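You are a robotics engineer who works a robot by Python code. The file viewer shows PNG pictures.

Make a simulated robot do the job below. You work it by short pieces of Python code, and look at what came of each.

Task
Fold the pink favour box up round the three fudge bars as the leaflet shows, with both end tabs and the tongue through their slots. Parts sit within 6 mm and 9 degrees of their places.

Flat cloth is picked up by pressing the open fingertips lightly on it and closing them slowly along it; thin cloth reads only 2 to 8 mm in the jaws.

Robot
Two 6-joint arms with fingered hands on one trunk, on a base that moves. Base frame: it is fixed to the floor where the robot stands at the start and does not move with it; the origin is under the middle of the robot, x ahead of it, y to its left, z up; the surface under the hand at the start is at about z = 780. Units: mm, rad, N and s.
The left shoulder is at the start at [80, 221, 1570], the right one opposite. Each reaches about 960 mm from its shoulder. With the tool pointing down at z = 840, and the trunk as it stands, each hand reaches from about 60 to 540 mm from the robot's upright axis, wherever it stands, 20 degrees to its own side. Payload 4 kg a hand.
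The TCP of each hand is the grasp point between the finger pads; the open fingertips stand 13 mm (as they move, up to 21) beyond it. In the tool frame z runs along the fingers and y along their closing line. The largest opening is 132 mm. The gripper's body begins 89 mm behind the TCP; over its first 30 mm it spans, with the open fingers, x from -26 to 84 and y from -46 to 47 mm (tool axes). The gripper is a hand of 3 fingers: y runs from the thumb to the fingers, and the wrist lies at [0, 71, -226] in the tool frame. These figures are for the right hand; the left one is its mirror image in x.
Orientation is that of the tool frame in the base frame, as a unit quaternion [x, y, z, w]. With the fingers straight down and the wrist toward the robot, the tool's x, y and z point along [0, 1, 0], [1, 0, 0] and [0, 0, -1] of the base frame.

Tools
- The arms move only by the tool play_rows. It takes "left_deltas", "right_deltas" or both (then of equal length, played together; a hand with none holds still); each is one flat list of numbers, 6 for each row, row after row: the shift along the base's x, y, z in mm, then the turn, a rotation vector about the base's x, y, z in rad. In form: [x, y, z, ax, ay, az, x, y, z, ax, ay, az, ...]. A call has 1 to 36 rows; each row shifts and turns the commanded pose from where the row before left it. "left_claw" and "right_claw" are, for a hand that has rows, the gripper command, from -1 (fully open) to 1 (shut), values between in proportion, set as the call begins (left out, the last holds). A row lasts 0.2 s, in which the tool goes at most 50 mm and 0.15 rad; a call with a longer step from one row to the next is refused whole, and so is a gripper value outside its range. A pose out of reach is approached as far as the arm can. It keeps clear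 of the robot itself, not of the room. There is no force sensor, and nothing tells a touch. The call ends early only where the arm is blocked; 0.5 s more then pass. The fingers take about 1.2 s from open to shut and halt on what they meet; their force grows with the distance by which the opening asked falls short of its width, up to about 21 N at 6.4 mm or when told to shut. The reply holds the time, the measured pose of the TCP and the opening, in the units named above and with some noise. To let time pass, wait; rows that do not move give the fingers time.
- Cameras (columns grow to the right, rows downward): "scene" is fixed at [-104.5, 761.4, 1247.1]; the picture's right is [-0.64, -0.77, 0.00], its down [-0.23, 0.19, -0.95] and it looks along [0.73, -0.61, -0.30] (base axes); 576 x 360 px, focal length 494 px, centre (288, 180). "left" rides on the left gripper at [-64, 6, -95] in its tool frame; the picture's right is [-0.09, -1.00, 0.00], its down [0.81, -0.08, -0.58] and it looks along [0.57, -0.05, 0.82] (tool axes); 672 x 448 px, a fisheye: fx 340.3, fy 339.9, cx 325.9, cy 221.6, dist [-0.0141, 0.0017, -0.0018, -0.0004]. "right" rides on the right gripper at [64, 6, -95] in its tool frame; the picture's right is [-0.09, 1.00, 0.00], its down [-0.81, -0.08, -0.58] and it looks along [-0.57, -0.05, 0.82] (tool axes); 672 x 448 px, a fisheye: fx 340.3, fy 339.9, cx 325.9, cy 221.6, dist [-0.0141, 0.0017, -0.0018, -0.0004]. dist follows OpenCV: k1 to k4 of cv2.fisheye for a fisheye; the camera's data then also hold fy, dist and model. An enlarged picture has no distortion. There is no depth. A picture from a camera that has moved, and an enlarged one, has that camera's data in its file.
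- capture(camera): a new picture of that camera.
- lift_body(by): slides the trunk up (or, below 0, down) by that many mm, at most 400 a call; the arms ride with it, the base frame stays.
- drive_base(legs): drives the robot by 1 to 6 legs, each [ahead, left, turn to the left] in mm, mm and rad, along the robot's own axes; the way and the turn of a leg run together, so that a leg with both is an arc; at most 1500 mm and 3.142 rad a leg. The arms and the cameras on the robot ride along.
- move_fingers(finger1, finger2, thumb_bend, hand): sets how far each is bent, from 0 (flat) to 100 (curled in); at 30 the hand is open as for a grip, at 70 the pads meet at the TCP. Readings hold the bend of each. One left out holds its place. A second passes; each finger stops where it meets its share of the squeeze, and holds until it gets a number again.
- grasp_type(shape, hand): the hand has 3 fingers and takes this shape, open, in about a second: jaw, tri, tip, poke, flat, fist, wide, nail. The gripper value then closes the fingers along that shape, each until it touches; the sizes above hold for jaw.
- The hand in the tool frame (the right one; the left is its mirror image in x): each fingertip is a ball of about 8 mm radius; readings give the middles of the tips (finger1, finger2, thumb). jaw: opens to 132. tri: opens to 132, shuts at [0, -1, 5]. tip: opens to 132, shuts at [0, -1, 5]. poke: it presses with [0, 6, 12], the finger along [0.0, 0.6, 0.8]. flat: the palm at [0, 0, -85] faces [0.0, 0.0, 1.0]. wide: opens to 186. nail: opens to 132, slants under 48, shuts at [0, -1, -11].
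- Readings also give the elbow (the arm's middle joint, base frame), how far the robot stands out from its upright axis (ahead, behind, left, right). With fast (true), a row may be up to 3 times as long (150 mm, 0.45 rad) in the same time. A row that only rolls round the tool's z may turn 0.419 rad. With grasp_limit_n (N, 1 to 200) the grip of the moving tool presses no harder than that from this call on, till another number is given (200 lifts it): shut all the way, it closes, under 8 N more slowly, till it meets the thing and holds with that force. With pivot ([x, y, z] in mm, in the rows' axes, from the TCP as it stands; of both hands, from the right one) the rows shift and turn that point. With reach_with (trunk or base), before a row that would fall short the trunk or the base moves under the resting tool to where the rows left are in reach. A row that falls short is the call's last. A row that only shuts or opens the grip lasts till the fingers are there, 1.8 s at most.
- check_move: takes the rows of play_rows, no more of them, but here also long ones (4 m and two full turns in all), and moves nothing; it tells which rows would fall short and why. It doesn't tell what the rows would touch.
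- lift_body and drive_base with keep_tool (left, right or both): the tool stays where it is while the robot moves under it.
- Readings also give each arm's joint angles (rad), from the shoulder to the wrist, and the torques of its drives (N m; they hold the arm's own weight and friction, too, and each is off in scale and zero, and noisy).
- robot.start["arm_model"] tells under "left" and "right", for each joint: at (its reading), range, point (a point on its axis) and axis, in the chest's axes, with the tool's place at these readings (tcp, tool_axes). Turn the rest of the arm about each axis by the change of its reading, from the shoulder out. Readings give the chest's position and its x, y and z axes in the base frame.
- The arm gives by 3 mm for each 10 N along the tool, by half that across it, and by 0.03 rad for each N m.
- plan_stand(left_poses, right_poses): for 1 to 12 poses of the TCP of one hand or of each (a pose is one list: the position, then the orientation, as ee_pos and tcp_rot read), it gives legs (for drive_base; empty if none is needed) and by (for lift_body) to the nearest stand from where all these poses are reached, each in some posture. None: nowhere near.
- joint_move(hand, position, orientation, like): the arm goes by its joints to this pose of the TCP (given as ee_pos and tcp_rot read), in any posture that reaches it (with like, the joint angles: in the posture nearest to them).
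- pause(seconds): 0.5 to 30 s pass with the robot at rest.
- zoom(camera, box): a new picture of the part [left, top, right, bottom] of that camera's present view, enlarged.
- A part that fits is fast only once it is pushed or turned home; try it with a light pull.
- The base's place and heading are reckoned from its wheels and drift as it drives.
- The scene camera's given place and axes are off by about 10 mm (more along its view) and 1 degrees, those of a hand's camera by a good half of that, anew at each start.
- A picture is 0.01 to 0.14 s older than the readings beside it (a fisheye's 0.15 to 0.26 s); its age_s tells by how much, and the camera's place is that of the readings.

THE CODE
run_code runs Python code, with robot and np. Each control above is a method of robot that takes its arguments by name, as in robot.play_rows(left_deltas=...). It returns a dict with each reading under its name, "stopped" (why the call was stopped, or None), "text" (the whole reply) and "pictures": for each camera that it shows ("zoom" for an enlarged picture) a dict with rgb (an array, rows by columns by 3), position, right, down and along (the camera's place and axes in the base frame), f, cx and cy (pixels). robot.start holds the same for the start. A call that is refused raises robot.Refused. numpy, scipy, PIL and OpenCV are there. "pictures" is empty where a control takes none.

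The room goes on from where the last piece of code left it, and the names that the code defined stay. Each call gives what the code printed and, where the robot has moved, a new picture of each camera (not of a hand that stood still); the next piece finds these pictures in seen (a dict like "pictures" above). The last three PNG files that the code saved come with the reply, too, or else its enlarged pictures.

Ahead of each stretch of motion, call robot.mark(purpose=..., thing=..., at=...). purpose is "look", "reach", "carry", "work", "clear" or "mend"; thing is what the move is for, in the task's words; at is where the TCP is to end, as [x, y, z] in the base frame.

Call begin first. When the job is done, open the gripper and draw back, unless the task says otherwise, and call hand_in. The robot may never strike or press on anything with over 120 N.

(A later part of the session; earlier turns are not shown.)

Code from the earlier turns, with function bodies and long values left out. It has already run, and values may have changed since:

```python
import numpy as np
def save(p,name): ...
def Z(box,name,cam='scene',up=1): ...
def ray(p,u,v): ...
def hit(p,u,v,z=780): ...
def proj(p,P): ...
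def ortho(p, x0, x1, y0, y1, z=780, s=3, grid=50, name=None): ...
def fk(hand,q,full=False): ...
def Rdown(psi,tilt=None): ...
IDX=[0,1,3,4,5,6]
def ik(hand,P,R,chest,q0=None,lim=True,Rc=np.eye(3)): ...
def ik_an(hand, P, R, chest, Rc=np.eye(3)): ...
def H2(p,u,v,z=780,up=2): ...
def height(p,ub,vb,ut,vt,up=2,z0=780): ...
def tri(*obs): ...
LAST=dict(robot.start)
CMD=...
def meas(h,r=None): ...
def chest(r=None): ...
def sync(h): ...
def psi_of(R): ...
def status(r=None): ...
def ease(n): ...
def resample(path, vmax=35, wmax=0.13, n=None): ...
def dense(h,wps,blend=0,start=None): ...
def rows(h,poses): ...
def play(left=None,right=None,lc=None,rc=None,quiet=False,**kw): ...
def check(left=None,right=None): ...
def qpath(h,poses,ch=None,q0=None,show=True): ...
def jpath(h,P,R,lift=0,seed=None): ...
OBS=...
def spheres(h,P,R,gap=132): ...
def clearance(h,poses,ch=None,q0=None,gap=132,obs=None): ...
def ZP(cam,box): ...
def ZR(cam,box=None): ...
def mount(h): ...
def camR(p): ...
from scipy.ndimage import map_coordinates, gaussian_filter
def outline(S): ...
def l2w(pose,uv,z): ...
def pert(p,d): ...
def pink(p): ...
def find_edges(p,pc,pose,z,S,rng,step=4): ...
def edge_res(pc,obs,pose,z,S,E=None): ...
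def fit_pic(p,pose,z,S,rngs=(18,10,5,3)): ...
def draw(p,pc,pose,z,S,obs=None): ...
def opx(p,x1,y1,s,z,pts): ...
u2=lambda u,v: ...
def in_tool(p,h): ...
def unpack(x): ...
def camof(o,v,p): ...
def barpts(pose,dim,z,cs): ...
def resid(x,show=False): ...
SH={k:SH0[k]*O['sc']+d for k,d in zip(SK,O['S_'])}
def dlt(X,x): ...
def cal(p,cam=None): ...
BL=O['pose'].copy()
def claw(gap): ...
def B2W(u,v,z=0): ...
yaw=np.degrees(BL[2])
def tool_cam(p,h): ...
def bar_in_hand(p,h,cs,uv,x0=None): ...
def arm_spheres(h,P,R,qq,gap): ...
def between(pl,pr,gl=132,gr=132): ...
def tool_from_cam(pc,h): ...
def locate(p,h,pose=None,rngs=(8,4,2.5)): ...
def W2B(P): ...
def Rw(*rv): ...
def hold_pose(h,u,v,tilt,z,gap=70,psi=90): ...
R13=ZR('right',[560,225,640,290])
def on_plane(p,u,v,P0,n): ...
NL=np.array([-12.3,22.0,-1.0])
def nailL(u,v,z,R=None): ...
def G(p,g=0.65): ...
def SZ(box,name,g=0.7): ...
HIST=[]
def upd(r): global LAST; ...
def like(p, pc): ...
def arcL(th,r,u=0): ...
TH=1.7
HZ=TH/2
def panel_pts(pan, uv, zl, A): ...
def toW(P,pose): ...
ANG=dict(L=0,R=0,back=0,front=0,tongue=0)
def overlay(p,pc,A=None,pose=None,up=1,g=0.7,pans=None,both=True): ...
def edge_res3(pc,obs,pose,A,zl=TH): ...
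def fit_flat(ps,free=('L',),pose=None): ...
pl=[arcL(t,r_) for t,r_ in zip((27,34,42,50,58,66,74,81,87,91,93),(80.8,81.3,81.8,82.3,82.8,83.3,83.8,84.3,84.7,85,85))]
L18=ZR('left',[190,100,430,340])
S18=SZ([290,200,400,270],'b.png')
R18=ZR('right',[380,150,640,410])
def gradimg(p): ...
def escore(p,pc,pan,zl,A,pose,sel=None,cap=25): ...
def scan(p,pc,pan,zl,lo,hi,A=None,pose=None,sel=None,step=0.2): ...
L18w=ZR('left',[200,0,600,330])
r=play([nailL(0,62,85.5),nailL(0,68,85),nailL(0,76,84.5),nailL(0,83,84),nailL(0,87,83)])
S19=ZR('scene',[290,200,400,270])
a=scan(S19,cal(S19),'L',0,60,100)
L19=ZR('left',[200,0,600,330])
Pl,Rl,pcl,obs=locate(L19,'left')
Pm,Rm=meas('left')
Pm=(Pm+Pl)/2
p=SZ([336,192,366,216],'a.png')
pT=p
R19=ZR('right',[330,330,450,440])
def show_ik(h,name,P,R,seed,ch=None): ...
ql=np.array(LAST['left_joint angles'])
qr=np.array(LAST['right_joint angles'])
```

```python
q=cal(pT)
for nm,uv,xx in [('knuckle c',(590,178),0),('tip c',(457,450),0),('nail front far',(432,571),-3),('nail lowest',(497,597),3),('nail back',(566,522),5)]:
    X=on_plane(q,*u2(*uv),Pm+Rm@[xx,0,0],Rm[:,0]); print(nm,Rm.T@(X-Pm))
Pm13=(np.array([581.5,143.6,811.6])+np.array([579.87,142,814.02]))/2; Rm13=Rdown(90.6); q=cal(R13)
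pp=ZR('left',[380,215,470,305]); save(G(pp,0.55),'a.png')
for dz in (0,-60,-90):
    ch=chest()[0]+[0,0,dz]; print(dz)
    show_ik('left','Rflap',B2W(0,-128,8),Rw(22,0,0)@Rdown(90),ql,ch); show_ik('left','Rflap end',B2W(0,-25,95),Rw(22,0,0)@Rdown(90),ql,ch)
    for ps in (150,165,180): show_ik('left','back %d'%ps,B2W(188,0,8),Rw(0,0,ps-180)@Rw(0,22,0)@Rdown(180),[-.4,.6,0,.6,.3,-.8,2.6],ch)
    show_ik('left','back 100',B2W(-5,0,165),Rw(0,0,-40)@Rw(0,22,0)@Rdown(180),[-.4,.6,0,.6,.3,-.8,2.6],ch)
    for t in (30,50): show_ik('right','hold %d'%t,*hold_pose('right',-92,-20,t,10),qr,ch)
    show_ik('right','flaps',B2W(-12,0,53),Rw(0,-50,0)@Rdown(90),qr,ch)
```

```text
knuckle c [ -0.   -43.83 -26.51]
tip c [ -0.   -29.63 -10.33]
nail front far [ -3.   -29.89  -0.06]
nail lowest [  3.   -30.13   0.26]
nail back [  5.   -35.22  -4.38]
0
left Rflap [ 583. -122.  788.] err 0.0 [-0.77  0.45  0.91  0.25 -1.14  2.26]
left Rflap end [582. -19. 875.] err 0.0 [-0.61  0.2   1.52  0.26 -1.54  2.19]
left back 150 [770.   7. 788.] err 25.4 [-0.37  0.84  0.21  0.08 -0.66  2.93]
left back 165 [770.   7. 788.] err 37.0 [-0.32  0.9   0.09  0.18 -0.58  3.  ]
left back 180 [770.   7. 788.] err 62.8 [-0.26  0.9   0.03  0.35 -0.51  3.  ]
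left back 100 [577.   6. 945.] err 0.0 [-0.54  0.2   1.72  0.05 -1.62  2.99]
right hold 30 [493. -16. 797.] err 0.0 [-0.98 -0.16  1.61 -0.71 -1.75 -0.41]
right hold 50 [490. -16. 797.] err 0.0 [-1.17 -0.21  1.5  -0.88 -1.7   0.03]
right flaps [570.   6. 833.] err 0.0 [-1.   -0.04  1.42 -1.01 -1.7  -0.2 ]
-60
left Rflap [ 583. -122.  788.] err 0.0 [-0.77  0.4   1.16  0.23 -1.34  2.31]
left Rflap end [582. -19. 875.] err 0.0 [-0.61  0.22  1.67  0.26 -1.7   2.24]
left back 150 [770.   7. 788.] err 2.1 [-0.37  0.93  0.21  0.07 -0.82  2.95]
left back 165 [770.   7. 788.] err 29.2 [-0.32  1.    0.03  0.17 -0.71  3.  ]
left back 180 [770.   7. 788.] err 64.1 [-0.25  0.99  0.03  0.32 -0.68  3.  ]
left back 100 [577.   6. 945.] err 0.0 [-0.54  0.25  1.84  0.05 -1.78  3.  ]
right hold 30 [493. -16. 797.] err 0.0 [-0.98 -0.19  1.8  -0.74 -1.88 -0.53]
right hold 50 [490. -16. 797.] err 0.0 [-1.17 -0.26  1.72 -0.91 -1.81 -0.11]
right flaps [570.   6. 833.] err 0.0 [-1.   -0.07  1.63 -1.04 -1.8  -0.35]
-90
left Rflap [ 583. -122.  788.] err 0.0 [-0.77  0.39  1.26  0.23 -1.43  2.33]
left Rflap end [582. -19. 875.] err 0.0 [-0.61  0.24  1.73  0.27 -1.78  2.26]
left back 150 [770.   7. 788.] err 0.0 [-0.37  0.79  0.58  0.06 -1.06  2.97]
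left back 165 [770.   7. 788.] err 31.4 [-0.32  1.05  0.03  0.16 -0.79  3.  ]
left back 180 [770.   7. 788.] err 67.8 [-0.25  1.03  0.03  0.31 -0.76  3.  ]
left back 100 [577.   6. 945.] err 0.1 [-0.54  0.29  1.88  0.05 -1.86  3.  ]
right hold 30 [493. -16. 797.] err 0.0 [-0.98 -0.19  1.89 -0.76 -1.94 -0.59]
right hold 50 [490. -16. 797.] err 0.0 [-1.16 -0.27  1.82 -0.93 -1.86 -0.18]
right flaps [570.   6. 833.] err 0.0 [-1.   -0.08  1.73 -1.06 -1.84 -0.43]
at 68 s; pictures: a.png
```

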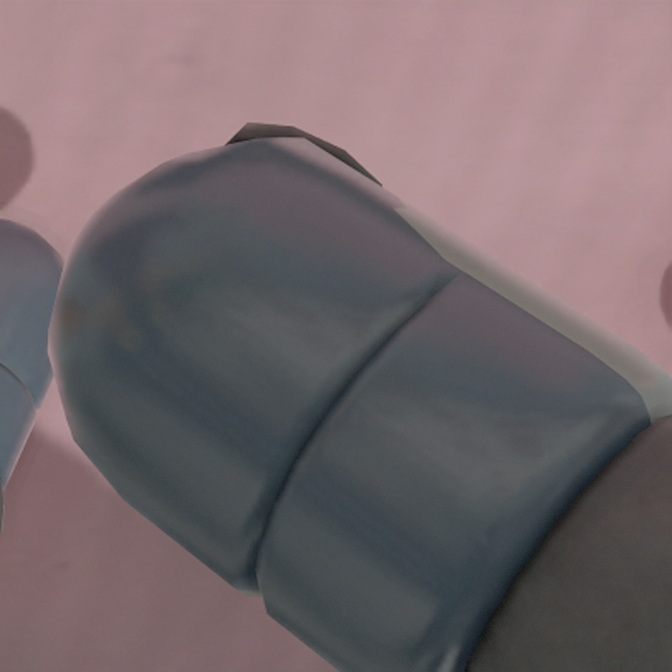

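```python
def box_of(pts,m=0): 
    pts=np.array(pts); return (pts.min(0)-m,pts.max(0)+m)
def card_pts(A,pans=('L','R','back','front','tongue'),pose=None,step=6):
    out=[]
    for pan,a,b in outline(SH):
        if pan in pans:
            a=np.array(a);b=np.array(b); n=int(np.linalg.norm(b-a)/step)+2; out.append(toW(panel_pts(pan,a+np.outer(np.linspace(0,1,n),b-a),HZ,A),BL if pose is None else pose))
    return np.vstack(out)
def clear_card(h,poses,A,gap,pans=('L','R','back')):
    X=card_pts(A,pans); X=np.vstack([X,[B2W(u,v,44.4) for u in(-15,0,15) for v in np.linspace(-54,54,12)],[B2W(u,v,23) for u in(-30,30) for v in np.linspace(-54,54,12)]]); o=[]
    for P,R in poses:
        C,r=spheres(h,P,R,gap); o.append(int((np.linalg.norm(C[:,None]-X[None],axis=2).min(1)-r).min()))
    print('   to card',o)
OBS.pop('rackL',None); OBS['rackL']=([510,232,780],[850,375,806])
NT=np.array([0,-29.5,0.0]); RRn=Rw(0,0,yaw)@Rw(25,0,0)@Rdown(90); offR=np.array([-1.2,-0.8,0.5])
def nailR(u,v,z,R=None):
    R=RRn if R is None else R; return (B2W(u,v,z)-R@NT+offR,R)
PLh,RLh=hold_pose('left',-92,20,45,9.8+20,psi=-90); print(PLh,RLh)
pj=jpath('left',PLh,RLh,lift=35,seed=[-1.1,-.2,0,1.55,.85,-1.7,.1]); pl=resample(pj,wmax=0.145)
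for P,R in pl[::2]: print(W2B(P),'psi %.0f'%psi_of(R),R[:,2])
PRup=CMD['right'][0]+[0,-8,30]; st=(PRup,CMD['right'][1])
pr=resample(dense('right',[(PRup+[30,-90,20],Rw(12,-15,0)@Rdown(90)),nailR(0,-160,45),nailR(0,-158,22)],blend=25,start=st),vmax=30)
print(len(pl),len(pr)); clearance('left',pl,gap=70); clearance('right',pr,gap=100); between(pl,pr,70,100); clear_card('left',pl,ANG,70); clear_card('right',pr,ANG,110)
ch=chest()[0]+[0,0,-110]
show_ik('left','hold',PLh,RLh,[-1.1,-.2,0,1.55,.85,-1.7,.1],ch); show_ik('left','flaps',B2W(-12,0,53),Rw(0,-55,0)@Rdown(-90),[-1.1,-.2,0,1.55,.85,-1.7,.1],ch)
show_ik('right','Rflap',*nailR(0,-158,22),qr,ch); show_ik('right','Rflap end',*nailR(0,-50,85,Rw(0,-20,0)@Rw(15,0,0)@Rdown(90)),qr,ch)
show_ik('right','back',*nailR(216,0,0,Rw(0,25,0)@Rdown(180)),[-.4,.6,0,.6,-.4,-.6,-2.4],ch);
```

```text
[490.71  25.66 817.12] [[ 0.71  0.01  0.7 ]
 [ 0.08 -0.99 -0.07]
 [ 0.7   0.11 -0.71]]
target q [-1.11 -0.24  0.    1.63 -0.84 -1.74 -0.12] 3.193760139653945e-11
[-12.94  64.71  81.94] psi 88 [ 0.02 -0.05 -1.  ]
[-17.26  68.07  73.99] psi 78 [ 0.11  0.06 -0.99]
[-20.86  70.56  69.34] psi 65 [ 0.22  0.16 -0.96]
[-23.59  70.48  67.96] psi 51 [ 0.34  0.22 -0.91]
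[-26.46  67.44  68.02] psi 35 [ 0.46  0.23 -0.86]
[-30.38  61.73  67.96] psi 16 [ 0.55  0.21 -0.8 ]
[-36.02  54.05  66.71] psi -4 [ 0.63  0.17 -0.76]
[-43.78  45.38  63.6 ] psi -25 [ 0.68  0.1  -0.73]
[-53.6   36.81  58.55] psi -45 [ 0.71  0.04 -0.71]
[-65.2   29.39  51.86] psi -62 [ 0.71 -0.02 -0.7 ]
[-77.92  23.92  44.43] psi -77 [ 0.71 -0.05 -0.7 ]
[-88.83  21.21  38.58] psi -87 [ 0.7  -0.07 -0.71]
24 9
left qmin [-1.11 -0.24  1.63 -0.84 -1.75 -0.12] qmax [-0.19 -0.05  1.79  0.74 -1.54  1.76] maxerr 0.0 last [-1.11 -0.24  1.63 -0.84 -1.74 -0.12  0.  ]
   clear {}
right qmin [-0.92 -0.26  1.59 -0.71 -1.78 -1.43] qmax [-0.16 -0.01  1.88 -0.26 -1.63 -0.52] maxerr 0.0 last [-0.17 -0.01  1.59 -0.26 -1.63 -1.42  0.  ]
   clear {'disc': 26}
   between arms [47, 37, 34, 47, 65, 75, 86, 85, 84, 80, 78, 76, 72, 69, 69, 67, 64, 59, 57, 59, 60, 63, 66, 68]
   to card [-4, -4, -5, -4, -1, -4, -5, 0, 6, 13, 22, 27, 28, 28, 28, 26, 23, 25, 28, 30, 35, 37, 38, 39]
   to card [43, 42, 40, 36, 29, 26, 28, 20, 13]
left hold [491.  26. 817.] err 0.0 [-1.11 -0.27  1.98 -0.91 -1.95 -0.37]
left flaps [570.   6. 833.] err 0.0 [-1.02 -0.12  1.78 -1.12 -1.83 -0.4 ]
right Rflap [ 582. -126.  815.] err 0.0 [-0.17  0.01  1.89 -0.28 -1.94 -1.51]
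right Rflap end [579. -17. 872.] err 0.0 [-0.64  0.    2.04 -0.61 -1.98 -1.12]
right back [770.   7. 793.] err 0.0 [-0.36  0.84  0.54 -0.1  -1.15 -2.74]
at 68 s; pictures: none, as the robot has not moved
```

```python
robot.mark(purpose='clear',thing='front panel',at=list(PRup))
play(resample(dense('left',[CMD['left'][0]+[0,0,22]]),n=2),resample(dense('right',[PRup]),n=2),quiet=True)
upd(robot.grasp_type(shape='nail',hand='right'))
pl=resample(jpath('left',PLh,RLh,lift=35,seed=[-1.1,-.2,0,1.55,.85,-1.7,.1]),wmax=0.145)
pr=resample(dense('right',[(PRup+[30,-90,20],Rw(12,-15,0)@Rdown(90)),nailR(0,-160,45),nailR(0,-158,14)],blend=25),n=12)
between(pl,pr,70,100); clear_card('left',pl,ANG,70)
robot.mark(purpose='reach',thing='right end flap',at=list(pr[-1][0]))
r=play(pl,pr,lc=claw(70),rc=claw(40))
print(r['right_fingertips'],r['left_fingertips'])
R20=ZR('right',[110,0,560,380]); save(G(R20),'a.png')
L20=ZR('left',[40,0,600,330]); save(G(L20),'b.png')
```

```text
target q [-1.11 -0.24  0.    1.63 -0.84 -1.74 -0.12] 4.133430792033285e-11
   between arms [55, 45, 37, 41, 52, 60, 61, 65, 73, 79, 81, 76, 71, 69, 68, 65, 62, 60, 58, 59, 61, 63, 66, 68]
   to card [12, 11, 10, 9, 8, 9, 11, 14, 18, 23, 30, 30, 31, 32, 32, 32, 29, 28, 31, 32, 36, 37, 38, 39]
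t 76.3 stopped None base [131.4, -1.1, 0.002] chest [132.5, 0.7, 1454.6]
left [490.1  27.1 817.6] err [-0.62  1.44  0.48] roterr [-0.    0.07  0.07] psi -89.4 z [ 0.7  -0.07 -0.71] gap 70.0 q [-1.122, -0.246, 0.0, 1.642, -0.84, -1.754, -0.112]
right [ 583.5 -126.6  804.1] err [ 1.56 -0.19 -2.47] roterr [-0.18  0.26 -0.13] psi 90.3 z [-0.01  0.42 -0.91] gap 39.7 q [-0.166, -0.01, 0.0, 1.574, -0.26, -1.606, -1.412]
[[11.6, 28.4, -11.0], [-12.0, 28.0, -10.9], [-0.3, -28.9, -11.4]] [[-11.9, 42.7, 4.1], [12.0, 42.1, 4.1], [0.0, -44.5, 3.2]]
at 76 s; pictures: scene, right, left, a.png, b.png
```

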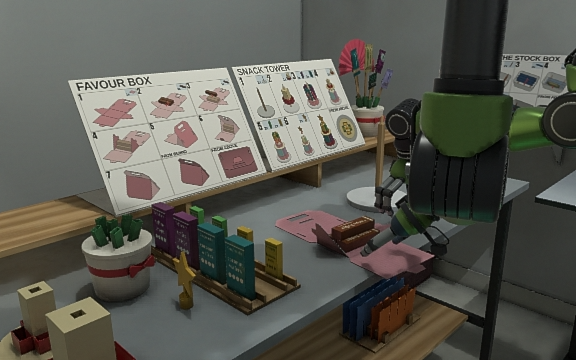

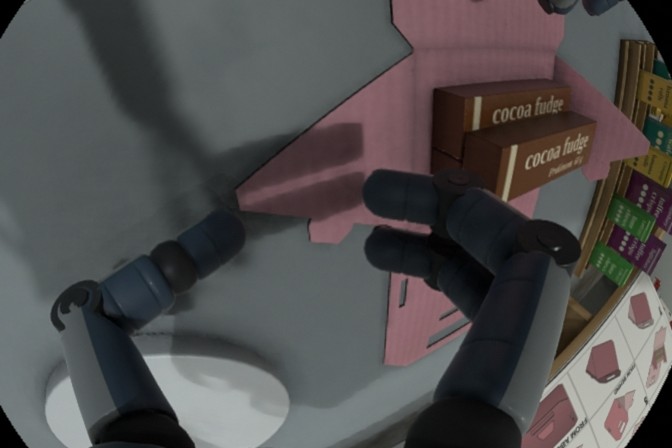

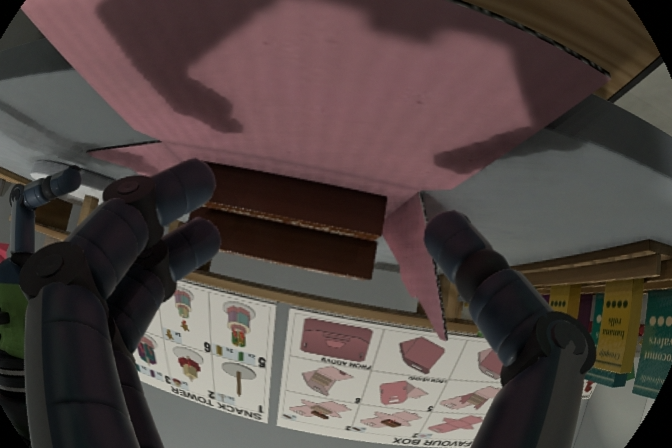

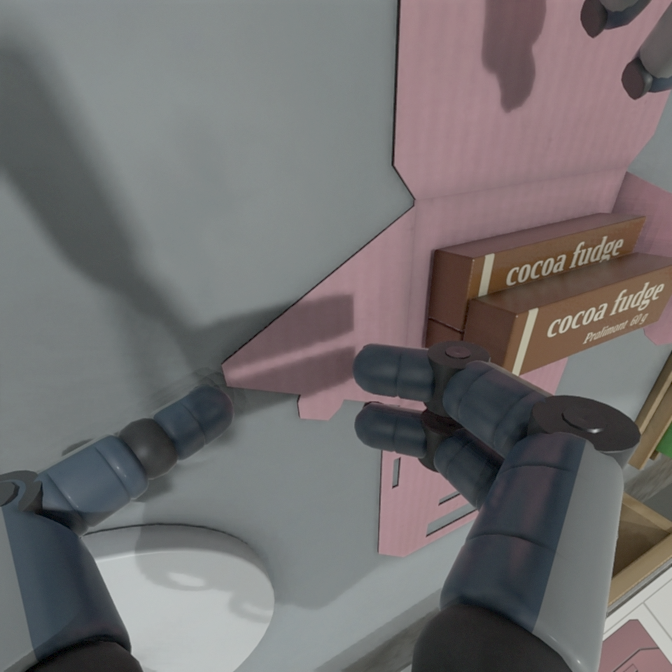

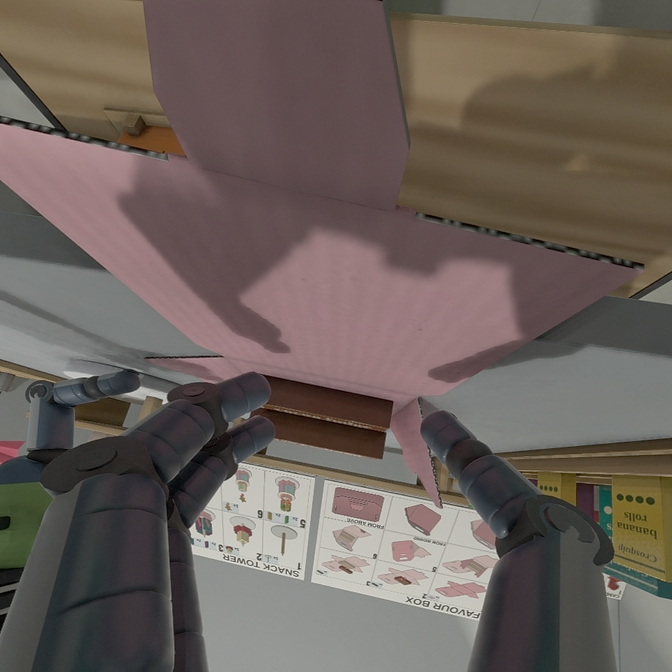

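```python
Pr,Rr,pcr,obs=locate(R20,'right'); print('nail',W2B(Pr+Rr@NT))
robot.mark(purpose='reach',thing='right end flap',at=list(nailR(0,-157,0)[0]))
offR=np.array([-0.8,-0.3,1.0])
pl=resample(dense('left',[CMD['left'][0]+[0,0,-23]]),n=5)
pr=resample(dense('right',[nailR(0,-157,-1.5)]),n=5)
r=play(pl,pr); print(r['left_joint torques'],HIST[-2]['left_joint torques']); print(r['right_joint torques'],HIST[-2]['right_joint torques'],r['right_fingertips'])
R21=ZR('right',[170,160,290,280]); save(G(R21),'a.png')
L21=ZR('left',[40,120,140,220]); save(G(L21),'b.png')
R21w=ZR('right',[110,0,560,380]); Pr,Rr,pcr,obs=locate(R21w,'right'); print('nail',W2B(Pr+Rr@NT))
```

```text
right n 154 rms 0.18 tool by blank [ 583.64 -126.01  803.8 ] psi 90.88 z [-0.0072, 0.4199, -0.9075]  measured [ 583.5 -126.6  804.1]
nail [   0.66 -158.44   11.81]
t 77.9 stopped None base [131.4, -1.1, 0.002] chest [132.1, -1.1, 1455.9]
left [491.3  25.4 799.5] err [ 0.58 -0.26  5.38] roterr [ 0.92 -0.66 -0.02] psi -89.5 z [ 0.71 -0.06 -0.7 ] gap 69.9 q [-1.127, -0.218, 0.0, 1.555, -0.846, -1.726, -0.07]
right [ 583.6 -125.6  790.1] err [ 1.27 -0.69 -1.47] roterr [-0.18  0.01 -0.06] psi 90.5 z [-0.    0.42 -0.91] gap 39.6 q [-0.171, -0.002, 0.0, 1.522, -0.262, -1.566, -1.396]
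[-0.18, 1.58, 0.11, 2.35, 1.57, 0.44, -0.78] [-0.28, 3.99, 0.25, 10.17, -0.4, -0.23, 0.15]
[-1.27, 7.29, 0.82, 6.52, 0.27, -0.21, -0.06] [-0.58, 8.13, 0.44, 7.07, 0.23, -0.24, -0.11] [[11.6, 28.4, -11.0], [-12.0, 28.0, -10.9], [-0.1, -28.0, -12.5]]
right n 124 rms 0.24 tool by blank [ 583.84 -124.49  789.81] psi 90.90 z [-0.0063, 0.4191, -0.908]  measured [ 583.6 -125.6  790.1]
nail [   0.88 -156.94   -2.15]
at 78 s; pictures: scene, right, left, a.png, b.png
```

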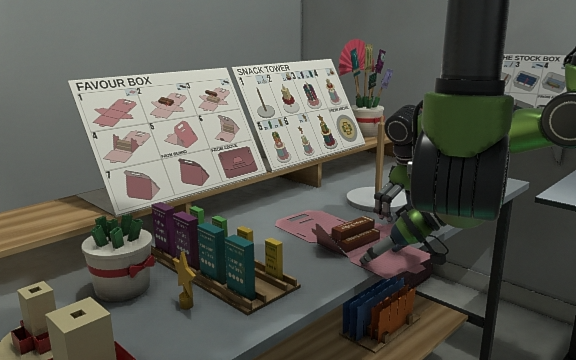

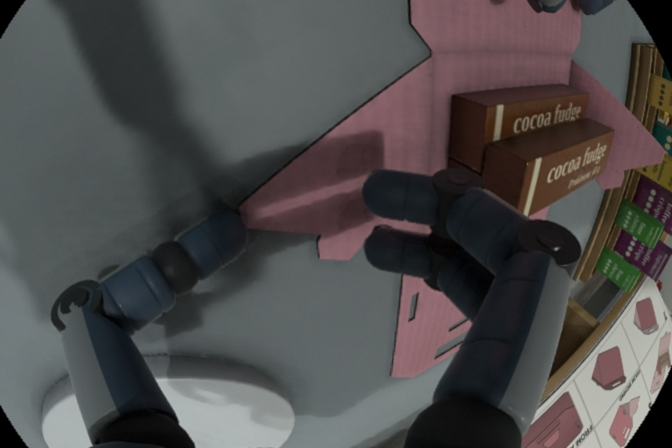

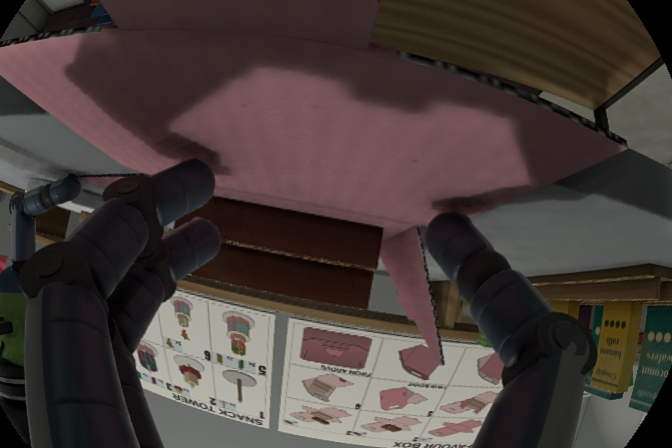

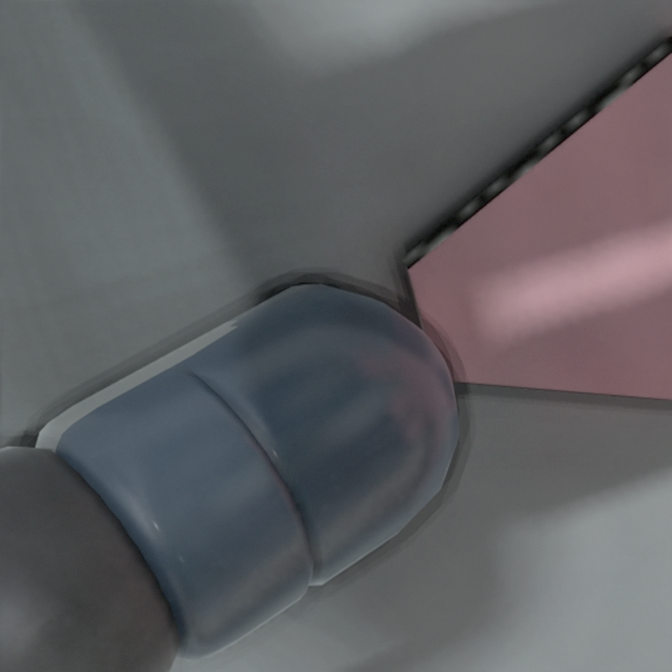

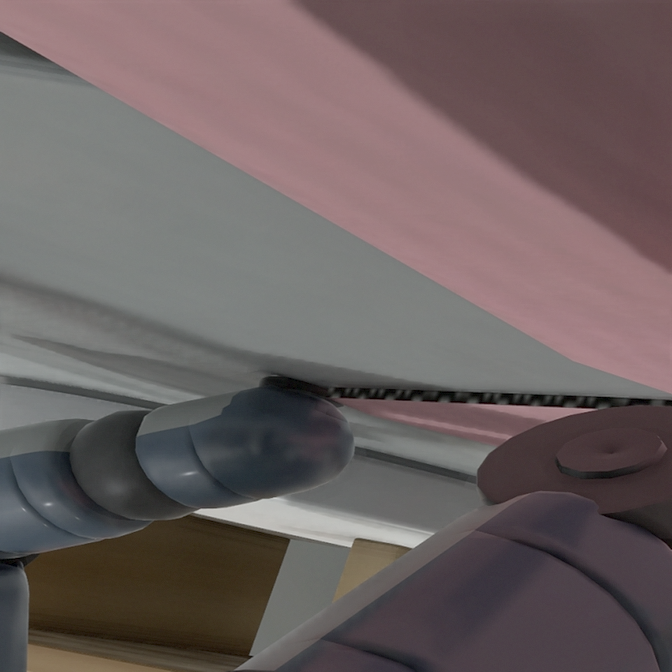

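```python
def arcR(th,r,R=None,u=0):
    t=np.radians(th); return nailR(u,-65.3-r*np.cos(t),-1.5+r*np.sin(t),R)
robot.mark(purpose='work',thing='right end flap',at=list(arcR(22,81)[0]))
offR=np.array([-1.3,-0.3,1.0])
r=play(right=[nailR(0,-v,-2.4) for v in (156,153,150,147.5,146.3)]+[arcR(t,81) for t in (1,4,8,13,18,22)]); print(r['right_joint torques'],r['right_fingertips'])
L22=ZR('left',[40,130,160,250]); save(G(L22),'b.png')
R22=ZR('right',[170,160,290,280]); save(G(R22),'a.png')
```

```text
t 80.8 stopped None base [131.4, -1.1, 0.002] chest [133.5, -1.1, 1455.6]
left [490.7  26.7 798.6] err [-0.02  1.04  4.48] roterr [ 1.13 -0.5   0.06] psi -89.4 z [ 0.71 -0.06 -0.7 ] gap 69.8 q [-1.127, -0.218, 0.0, 1.555, -0.846, -1.733, -0.07]
right [ 584.2 -112.3  821.8] err [ 2.53 -3.99 -0.11] roterr [-0.63 -0.19 -0.23] psi 90.4 z [ 0.    0.41 -0.91] gap 40.0 q [-0.211, -0.005, 0.0, 1.621, -0.271, -1.667, -1.382]
[-4.62, 5.71, 0.59, 5.91, 3.24, -0.69, -0.46] [[11.6, 28.4, -11.0], [-12.0, 28.0, -10.9], [-1.0, -28.2, -13.0]]
at 81 s; pictures: scene, right, b.png, a.png
```

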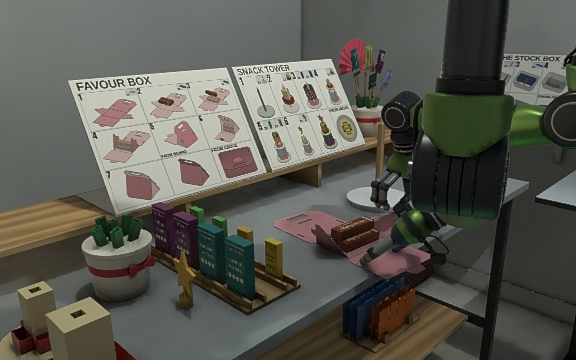

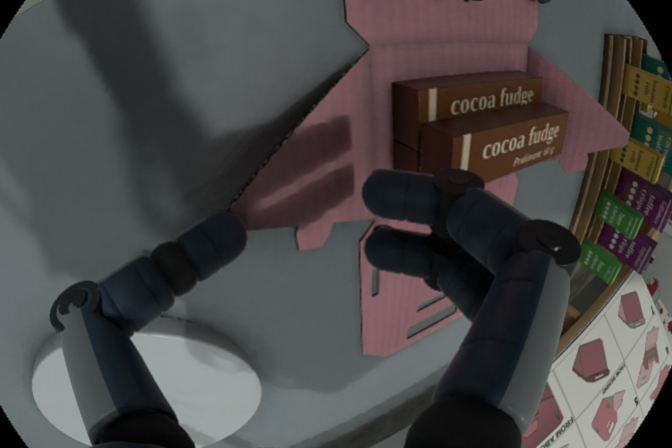

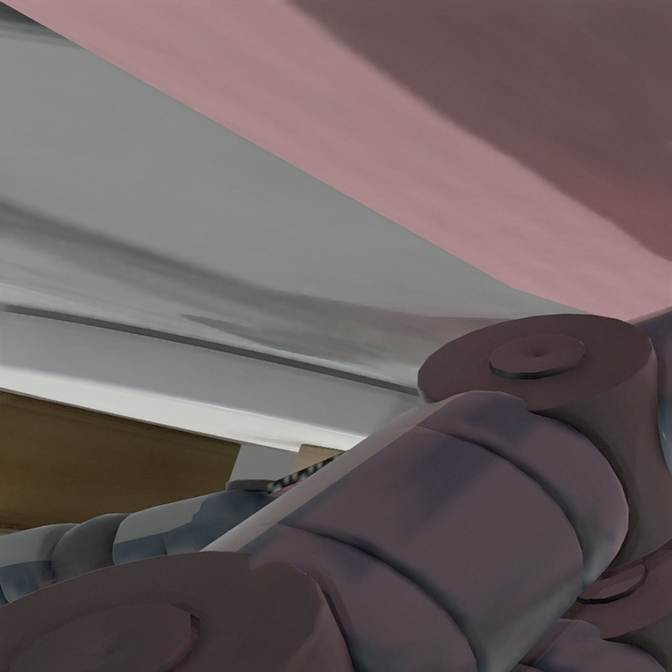

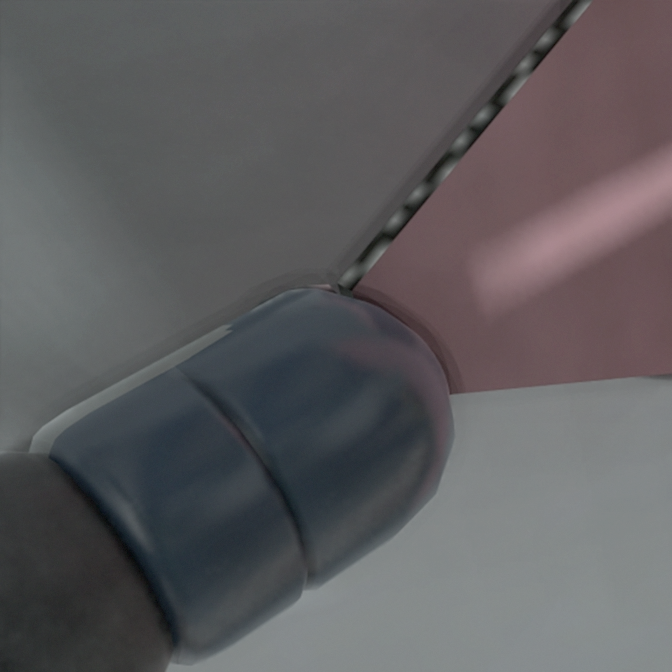

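```python
def RR(lean,fw=0): return Rw(0,0,yaw)@Rw(0,-fw,0)@Rw(lean,0,0)@Rdown(90)
ths=(27,34,42,50,58,66,74,82,89,95,99,101); rs=(82,82.8,83.3,83.6,83.8,84,84.2,84.4,84.5,84.5,84.5,84.5); ln=np.interp(ths,[50,101],[25,13])
pr=[arcR(t,r_,RR(l,(25-l)*0.6)) for t,r_,l in zip(ths,rs,ln)]
qpath('right',pr); between([tuple(CMD['left'])],pr,70,45)
robot.mark(purpose='work',thing='right end flap',at=list(pr[-1][0]))
r=play(right=pr); print(r['right_joint torques'])
S23=SZ([300,200,410,270],'a.png'); A=dict(ANG); scan(S23,cal(S23),'R',TH,85,108)
L23=ZR('left',[130,150,480,400]); save(G(L23),'b.png')
```

```text
right qmin [-0.58 -0.    1.63 -0.48 -1.87 -1.38] qmax [-0.22  0.07  1.72 -0.26 -1.68 -1.08] maxerr 0.0 last [-0.58  0.07  1.66 -0.48 -1.87 -1.08  0.  ]
   between arms [77, 78, 78, 78, 77, 74, 68, 62, 57, 52, 48, 47]
t 84.7 stopped None base [131.4, -1.1, 0.002] chest [133.4, 0.6, 1455.4]
left [490.3  26.2 799. ] err [-0.42  0.54  4.88] roterr [ 1.09 -0.5   0.17] psi -89.3 z [ 0.71 -0.06 -0.7 ] gap 70.1 q [-1.129, -0.218, 0.0, 1.555, -0.846, -1.735, -0.07]
right [581.5 -15.5 867.8] err [ 1.53 -0.41 -0.83] roterr [-0.03  0.24 -0.18] psi 92.0 z [ 0.12  0.23 -0.97] gap 40.0 q [-0.578, 0.066, 0.0, 1.667, -0.48, -1.868, -1.079]
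[-0.34, 9.7, 0.35, 7.21, 0.04, -0.1, -0.12]
R zl 1.7 [(103.4, 16.0), (98.8, 4.0), (85.4, 3.1)]
at 85 s; pictures: scene, right, a.png, b.png
```

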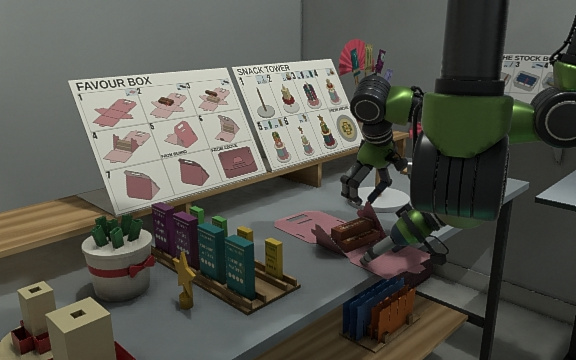

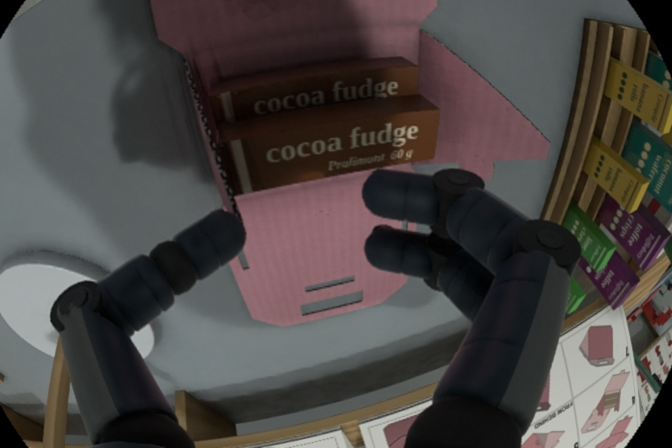

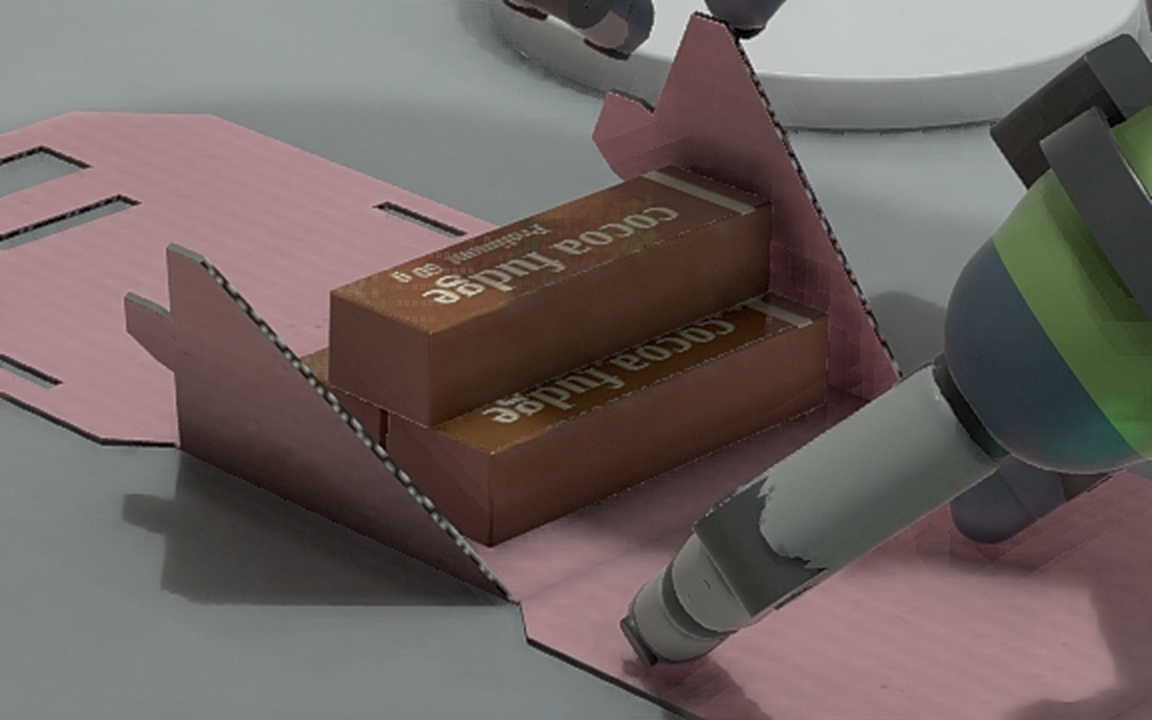

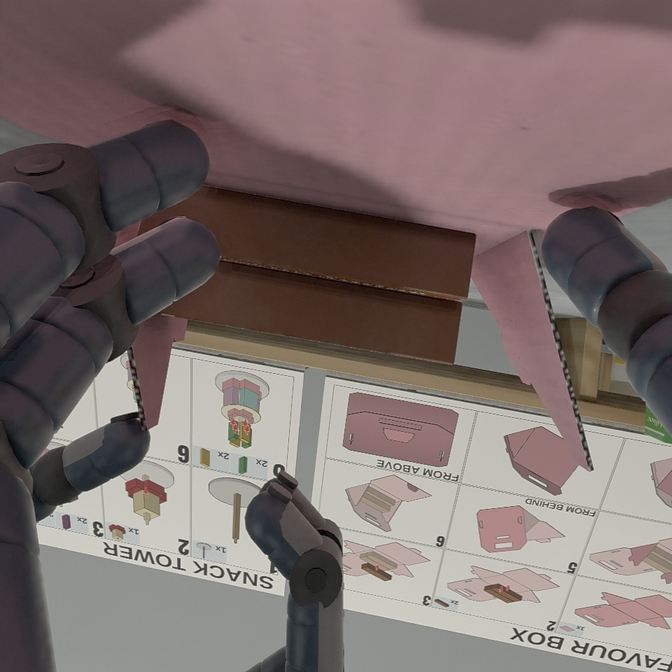

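```python
RB=lambda lean: Rw(0,0,yaw)@Rw(0,lean,0)@Rdown(180)
back=[arcR(t,r_,RR(13,7)) for t,r_ in ((97,84.5),(90,84.5),(82,84.7),(74,85),(68,86),(65,89),(65,97))]
ANG['R']=68
pr2=resample(dense('right',[nailR(40,-90,120,Rw(0,0,25)@RR(13,0)),nailR(216,0,128,RB(25))],blend=25,start=back[-1]),vmax=35,wmax=0.14)
pr=back+pr2; print(len(pr)); clearance('right',pr,gap=45); between([tuple(CMD['left'])],pr,70,45); clear_card('right',pr2,ANG,45); check(None,pr)
```

```text
21
right qmin [-0.57 -0.    0.67 -0.5  -1.87 -2.76] qmax [-0.37  0.81  1.76 -0.1  -1.23 -1.1 ] maxerr 0.0 last [-0.37  0.81  0.67 -0.1  -1.23 -2.76  0.  ]
   clear {'leaflet': 45}
   between arms [48, 51, 54, 56, 58, 60, 63, 65, 68, 71, 74, 78, 80, 87, 92, 102, 117, 137, 164, 188, 203]
   to card [0, 4, 18, 34, 51, 66, 82, 96, 107, 111, 112, 113, 113, 114]
every row is in reach
right fingertips at the last pose, as now bent (base frame): [[751.0, -4.0, 942.0], [751.0, 20.0, 942.0], [803.0, 8.0, 918.0]]
at 85 s; pictures: scene
```

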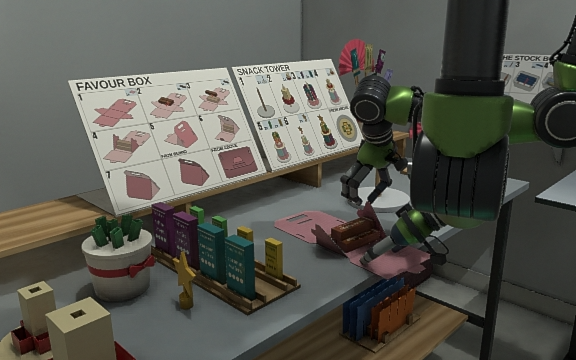

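```python
robot.mark(purpose='clear',thing='right end flap',at=list(back[-1][0]))
play(right=back,quiet=True)
robot.mark(purpose='reach',thing='back panel',at=list(nailR(216,0,18,RB(25))[0]))
play(right=pr2,quiet=True)
S24a=ZR('scene',[268,200,440,290])
r=upd(robot.lift_body(by=-110,keep_tool='left')); CMD['right'][0]=CMD['right'][0]+[0,0,-110]; status(); print(r['left_joint torques'])
S24=SZ([268,195,440,290],'a.png'); ANG['R']=scan(S24,cal(S24),'R',TH,50,85);  scan(S24,cal(S24),'L',0,50,70)
R24=ZR('right',[150,60,600,420]); save(G(R24),'b.png')
```

```text
t 92.7 stopped None base [131.4, -1.1, 0.002] chest [133.4, 0.3, 1343.6]
left [490.8  25.9 798.8] err [0.08 0.24 4.68] roterr [ 0.83 -0.5   0.19] psi -89.3 z [ 0.71 -0.06 -0.7 ] gap 69.8 q [-1.131, -0.272, 0.0, 1.929, -0.913, -1.939, -0.321]
right [772.1   6.9 810.6] err [ 2.24 -0.22 -0.47] roterr [-0.11  0.07  0.07] psi -179.4 z [-0.42 -0.01 -0.91] gap 39.8 q [-0.367, 0.792, 0.0, 0.705, -0.098, -1.255, -2.766]
[-0.07, 1.72, 0.05, 3.89, 1.43, 0.45, -0.62]
R zl 1.7 [(69.6, 19.8), (56.4, 4.3), (50.4, 4.0)]
L zl 0 [(58.4, 21.2), (57.4, 19.9), (67.4, 5.7)]
at 93 s; pictures: scene, right, a.png, b.png
```

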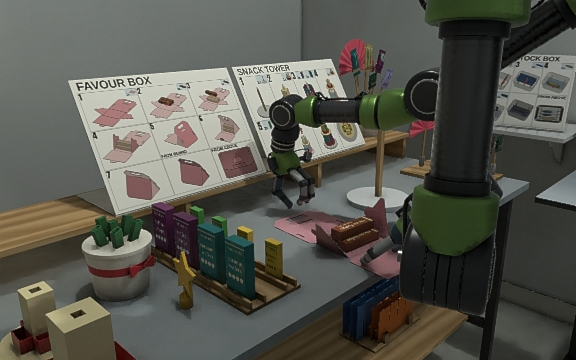

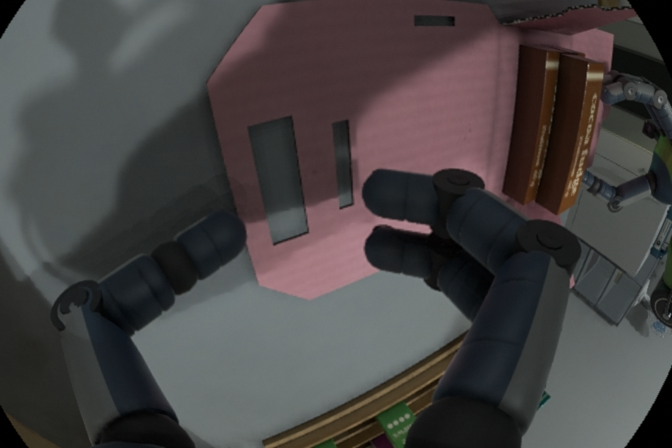

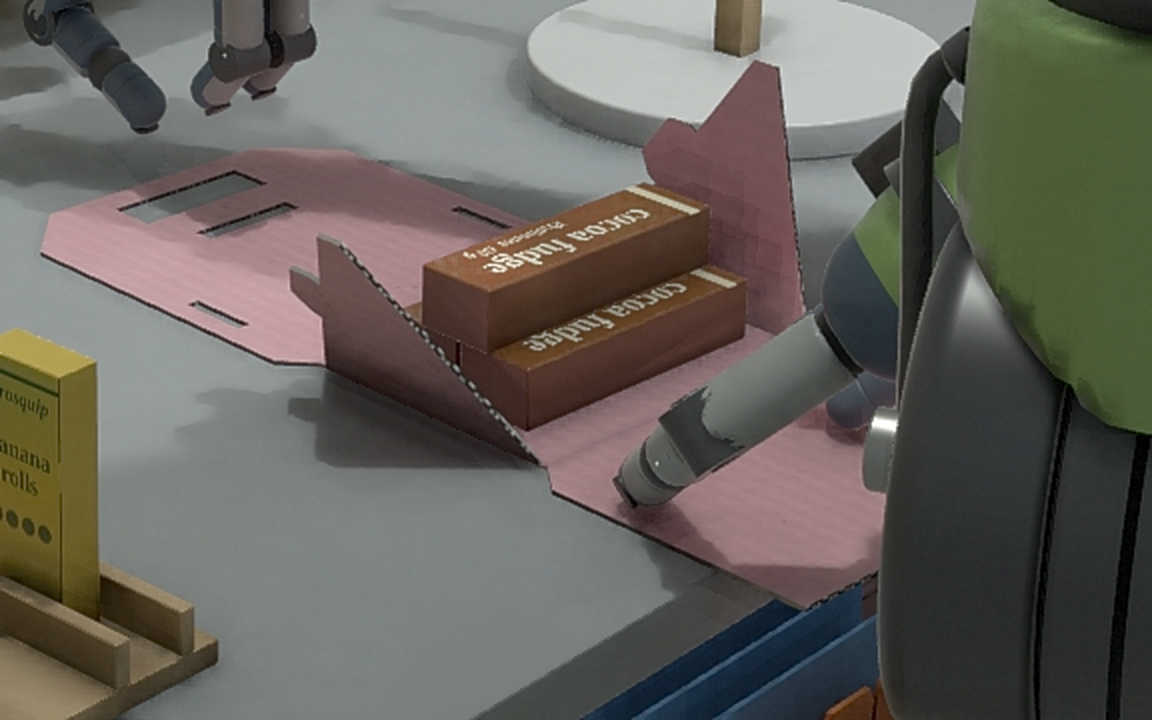

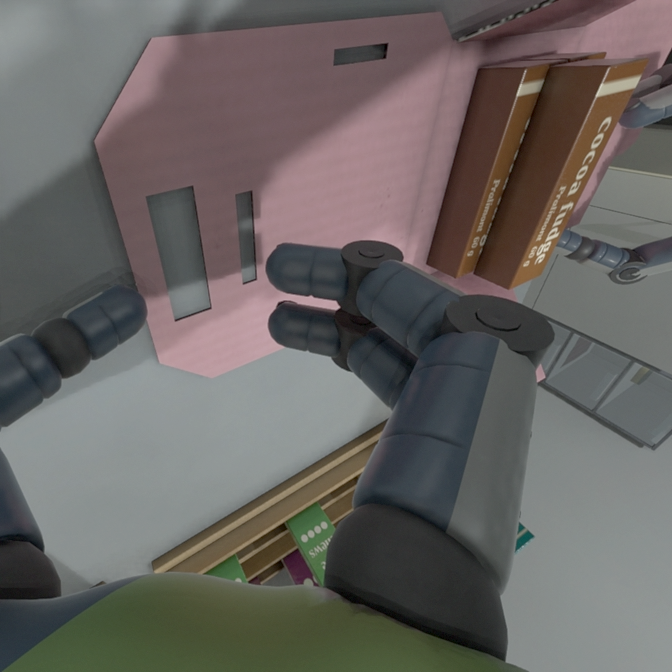

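```python
_fe=find_edges
SKIP={'L','R'}
def find_edges(p,pc,pose,z,S,rng,step=4):
    o=_fe(p,pc,pose,z,S,rng,step); E=outline(S)
    return o[[E[int(k)][0] not in SKIP for k in o[:,0]]] if len(o) else o
pose,A=fit_flat([(S24,cal(S24),4)],free=())
BL=pose.copy(); yaw=np.degrees(BL[2])
Pr,Rr,pcr,obs=locate(R24,'right'); nl=W2B(Pr+Rr@NT); print('nail',nl,'cmd nail',W2B(CMD['right'][0]+CMD['right'][1]@NT))
offR=(CMD['right'][0]+CMD['right'][1]@NT)-(Pr+Rr@NT); print(offR)
```

```text
pose [582.25   6.55] yaw 0.84 {} n 102 med 0.16
right n 53 rms 0.33 tool by blank [771.15   6.73 810.58] psi -179.48 z [-0.4215, -0.0085, -0.9068]  measured [772.1   6.9 810.6]
nail [215.63  -2.76  18.54] cmd nail [214.34  -2.34  19.  ]
[-1.3   0.4   0.46]
at 93 s; pictures: none, as the robot has not moved
```

```python
NT=np.array([0,-15.5,0.0])
robot.mark(purpose='reach',thing='back panel',at=list(nailR(216,0,0,RB(25))[0]))
r=play(right=resample(dense('right',[nailR(217,0,10,RB(25)),nailR(216,0,3,RB(25))]),n=5),rc=claw(12)); print(r['right_fingertips'],r['right_joint torques'],r['right_bend'])
R25=ZR('right',[130,0,580,400]); save(G(R25),'b.png'); Pr,Rr,pcr,obs=locate(R25,'right'); print('nail',W2B(Pr+Rr@NT))
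S25=SZ([275,190,323,220],'a.png')
```

```text
t 94.2 stopped None base [131.4, -1.1, 0.002] chest [133.7, 1.4, 1344.3]
left [490.7  26.  799. ] err [-0.02  0.34  4.88] roterr [ 1.   -0.48  0.38] psi -89.1 z [ 0.71 -0.05 -0.7 ] gap 70.1 q [-1.129, -0.272, 0.0, 1.932, -0.911, -1.943, -0.323]
right [785.8  10.2 789.6] err [ 2.91  0.27 -0.01] roterr [-0.19  0.14 -0.22] psi -179.5 z [-0.42 -0.01 -0.91] gap 12.4 q [-0.363, 1.011, 0.0, 0.211, -0.11, -0.981, -2.737]
[[11.4, 12.7, -10.4], [-11.7, 13.9, -11.2], [-0.1, -15.1, -12.2]] [-0.39, 23.74, 0.89, 6.3, 0.22, -0.11, -0.08] [72.0, 72.0, 53.0]
right n 35 rms 0.14 tool by blank [784.28   9.8  788.61] psi -179.43 z [-0.4248, -0.0067, -0.9052]  measured [785.8  10.2 789.6]
nail [216.08   0.2    2.42]
at 94 s; pictures: scene, right, b.png, a.png
```

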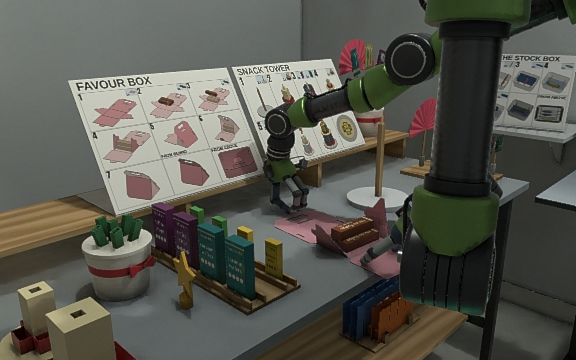

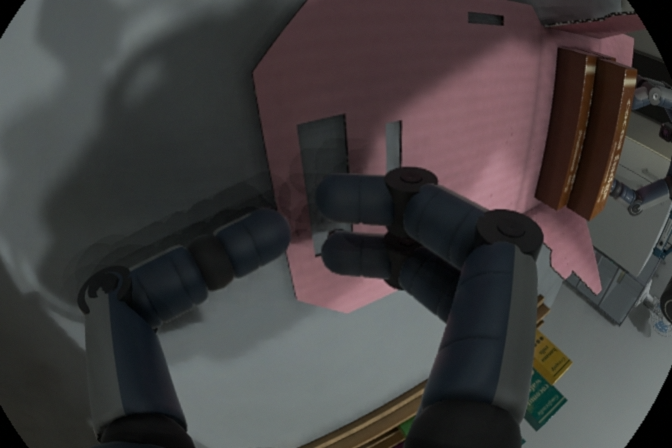

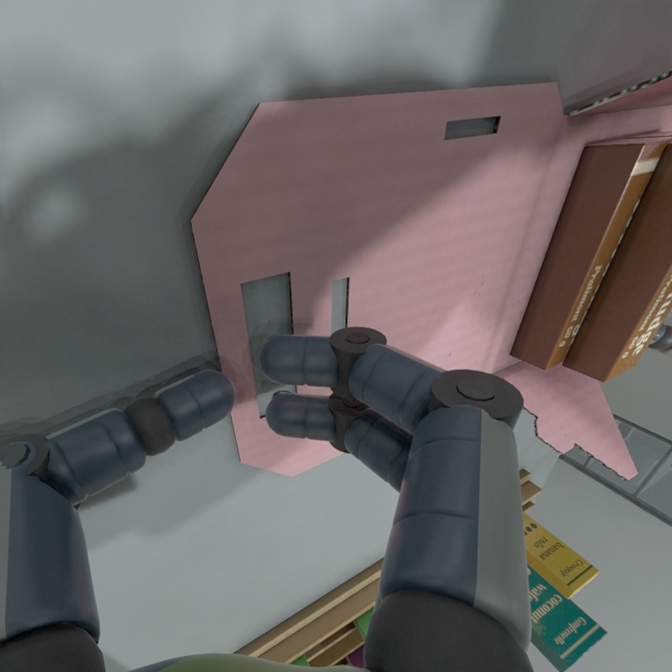

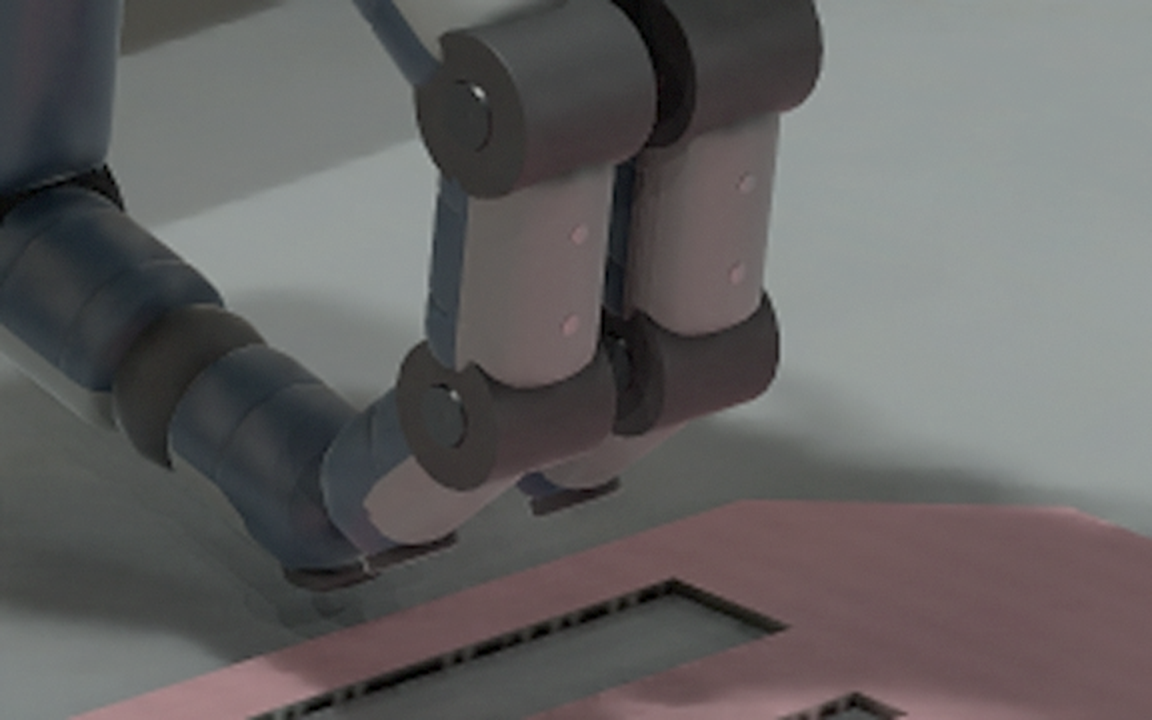

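```python
NT=np.array([0,-14.6,-0.6])
def arcB(th,r,lean=20,v=0):
    t=np.radians(th); return nailR(50+r*np.cos(t),v,-1.0+r*np.sin(t),RB(lean))
r=play(right=[nailR(215,0,1,RB(22)),nailR(214.5,0,-1.8,RB(20))]); print(r['right_joint torques'],r['right_fingertips'])
R26=ZR('right',[130,0,580,400]); Pr,Rr,pcr,obs=locate(R26,'right'); print('nail',W2B(Pr+Rr@NT))
S26=SZ([275,195,323,225],'a.png')
```

```text
t 95.2 stopped None base [131.4, -1.1, 0.002] chest [133.3, 1.2, 1344.4]
left [490.5  25.7 799.3] err [-0.22  0.04  5.18] roterr [ 0.94 -0.49  0.23] psi -89.3 z [ 0.71 -0.06 -0.7 ] gap 70.3 q [-1.129, -0.272, 0.0, 1.932, -0.911, -1.941, -0.323]
right [784.3   9.5 783. ] err [ 2.79 -0.41  0.31] roterr [ 0.16  0.28 -0.38] psi -179.5 z [-0.35 -0.   -0.94] gap 12.8 q [-0.372, 0.787, 0.0, 0.637, -0.133, -1.103, -2.738]
[-0.74, 19.97, 0.59, 6.11, 0.37, -0.07, -0.06] [[12.2, 14.1, -11.0], [-11.7, 13.9, -11.2], [-0.1, -15.1, -12.2]]
right n 41 rms 0.13 tool by blank [783.05   8.69 782.35] psi -179.30 z [-0.346, -0.004, -0.9382]  measured [784.3   9.5 783. ]
nail [214.72  -0.86  -1.74]
at 95 s; pictures: scene, right, a.png
```

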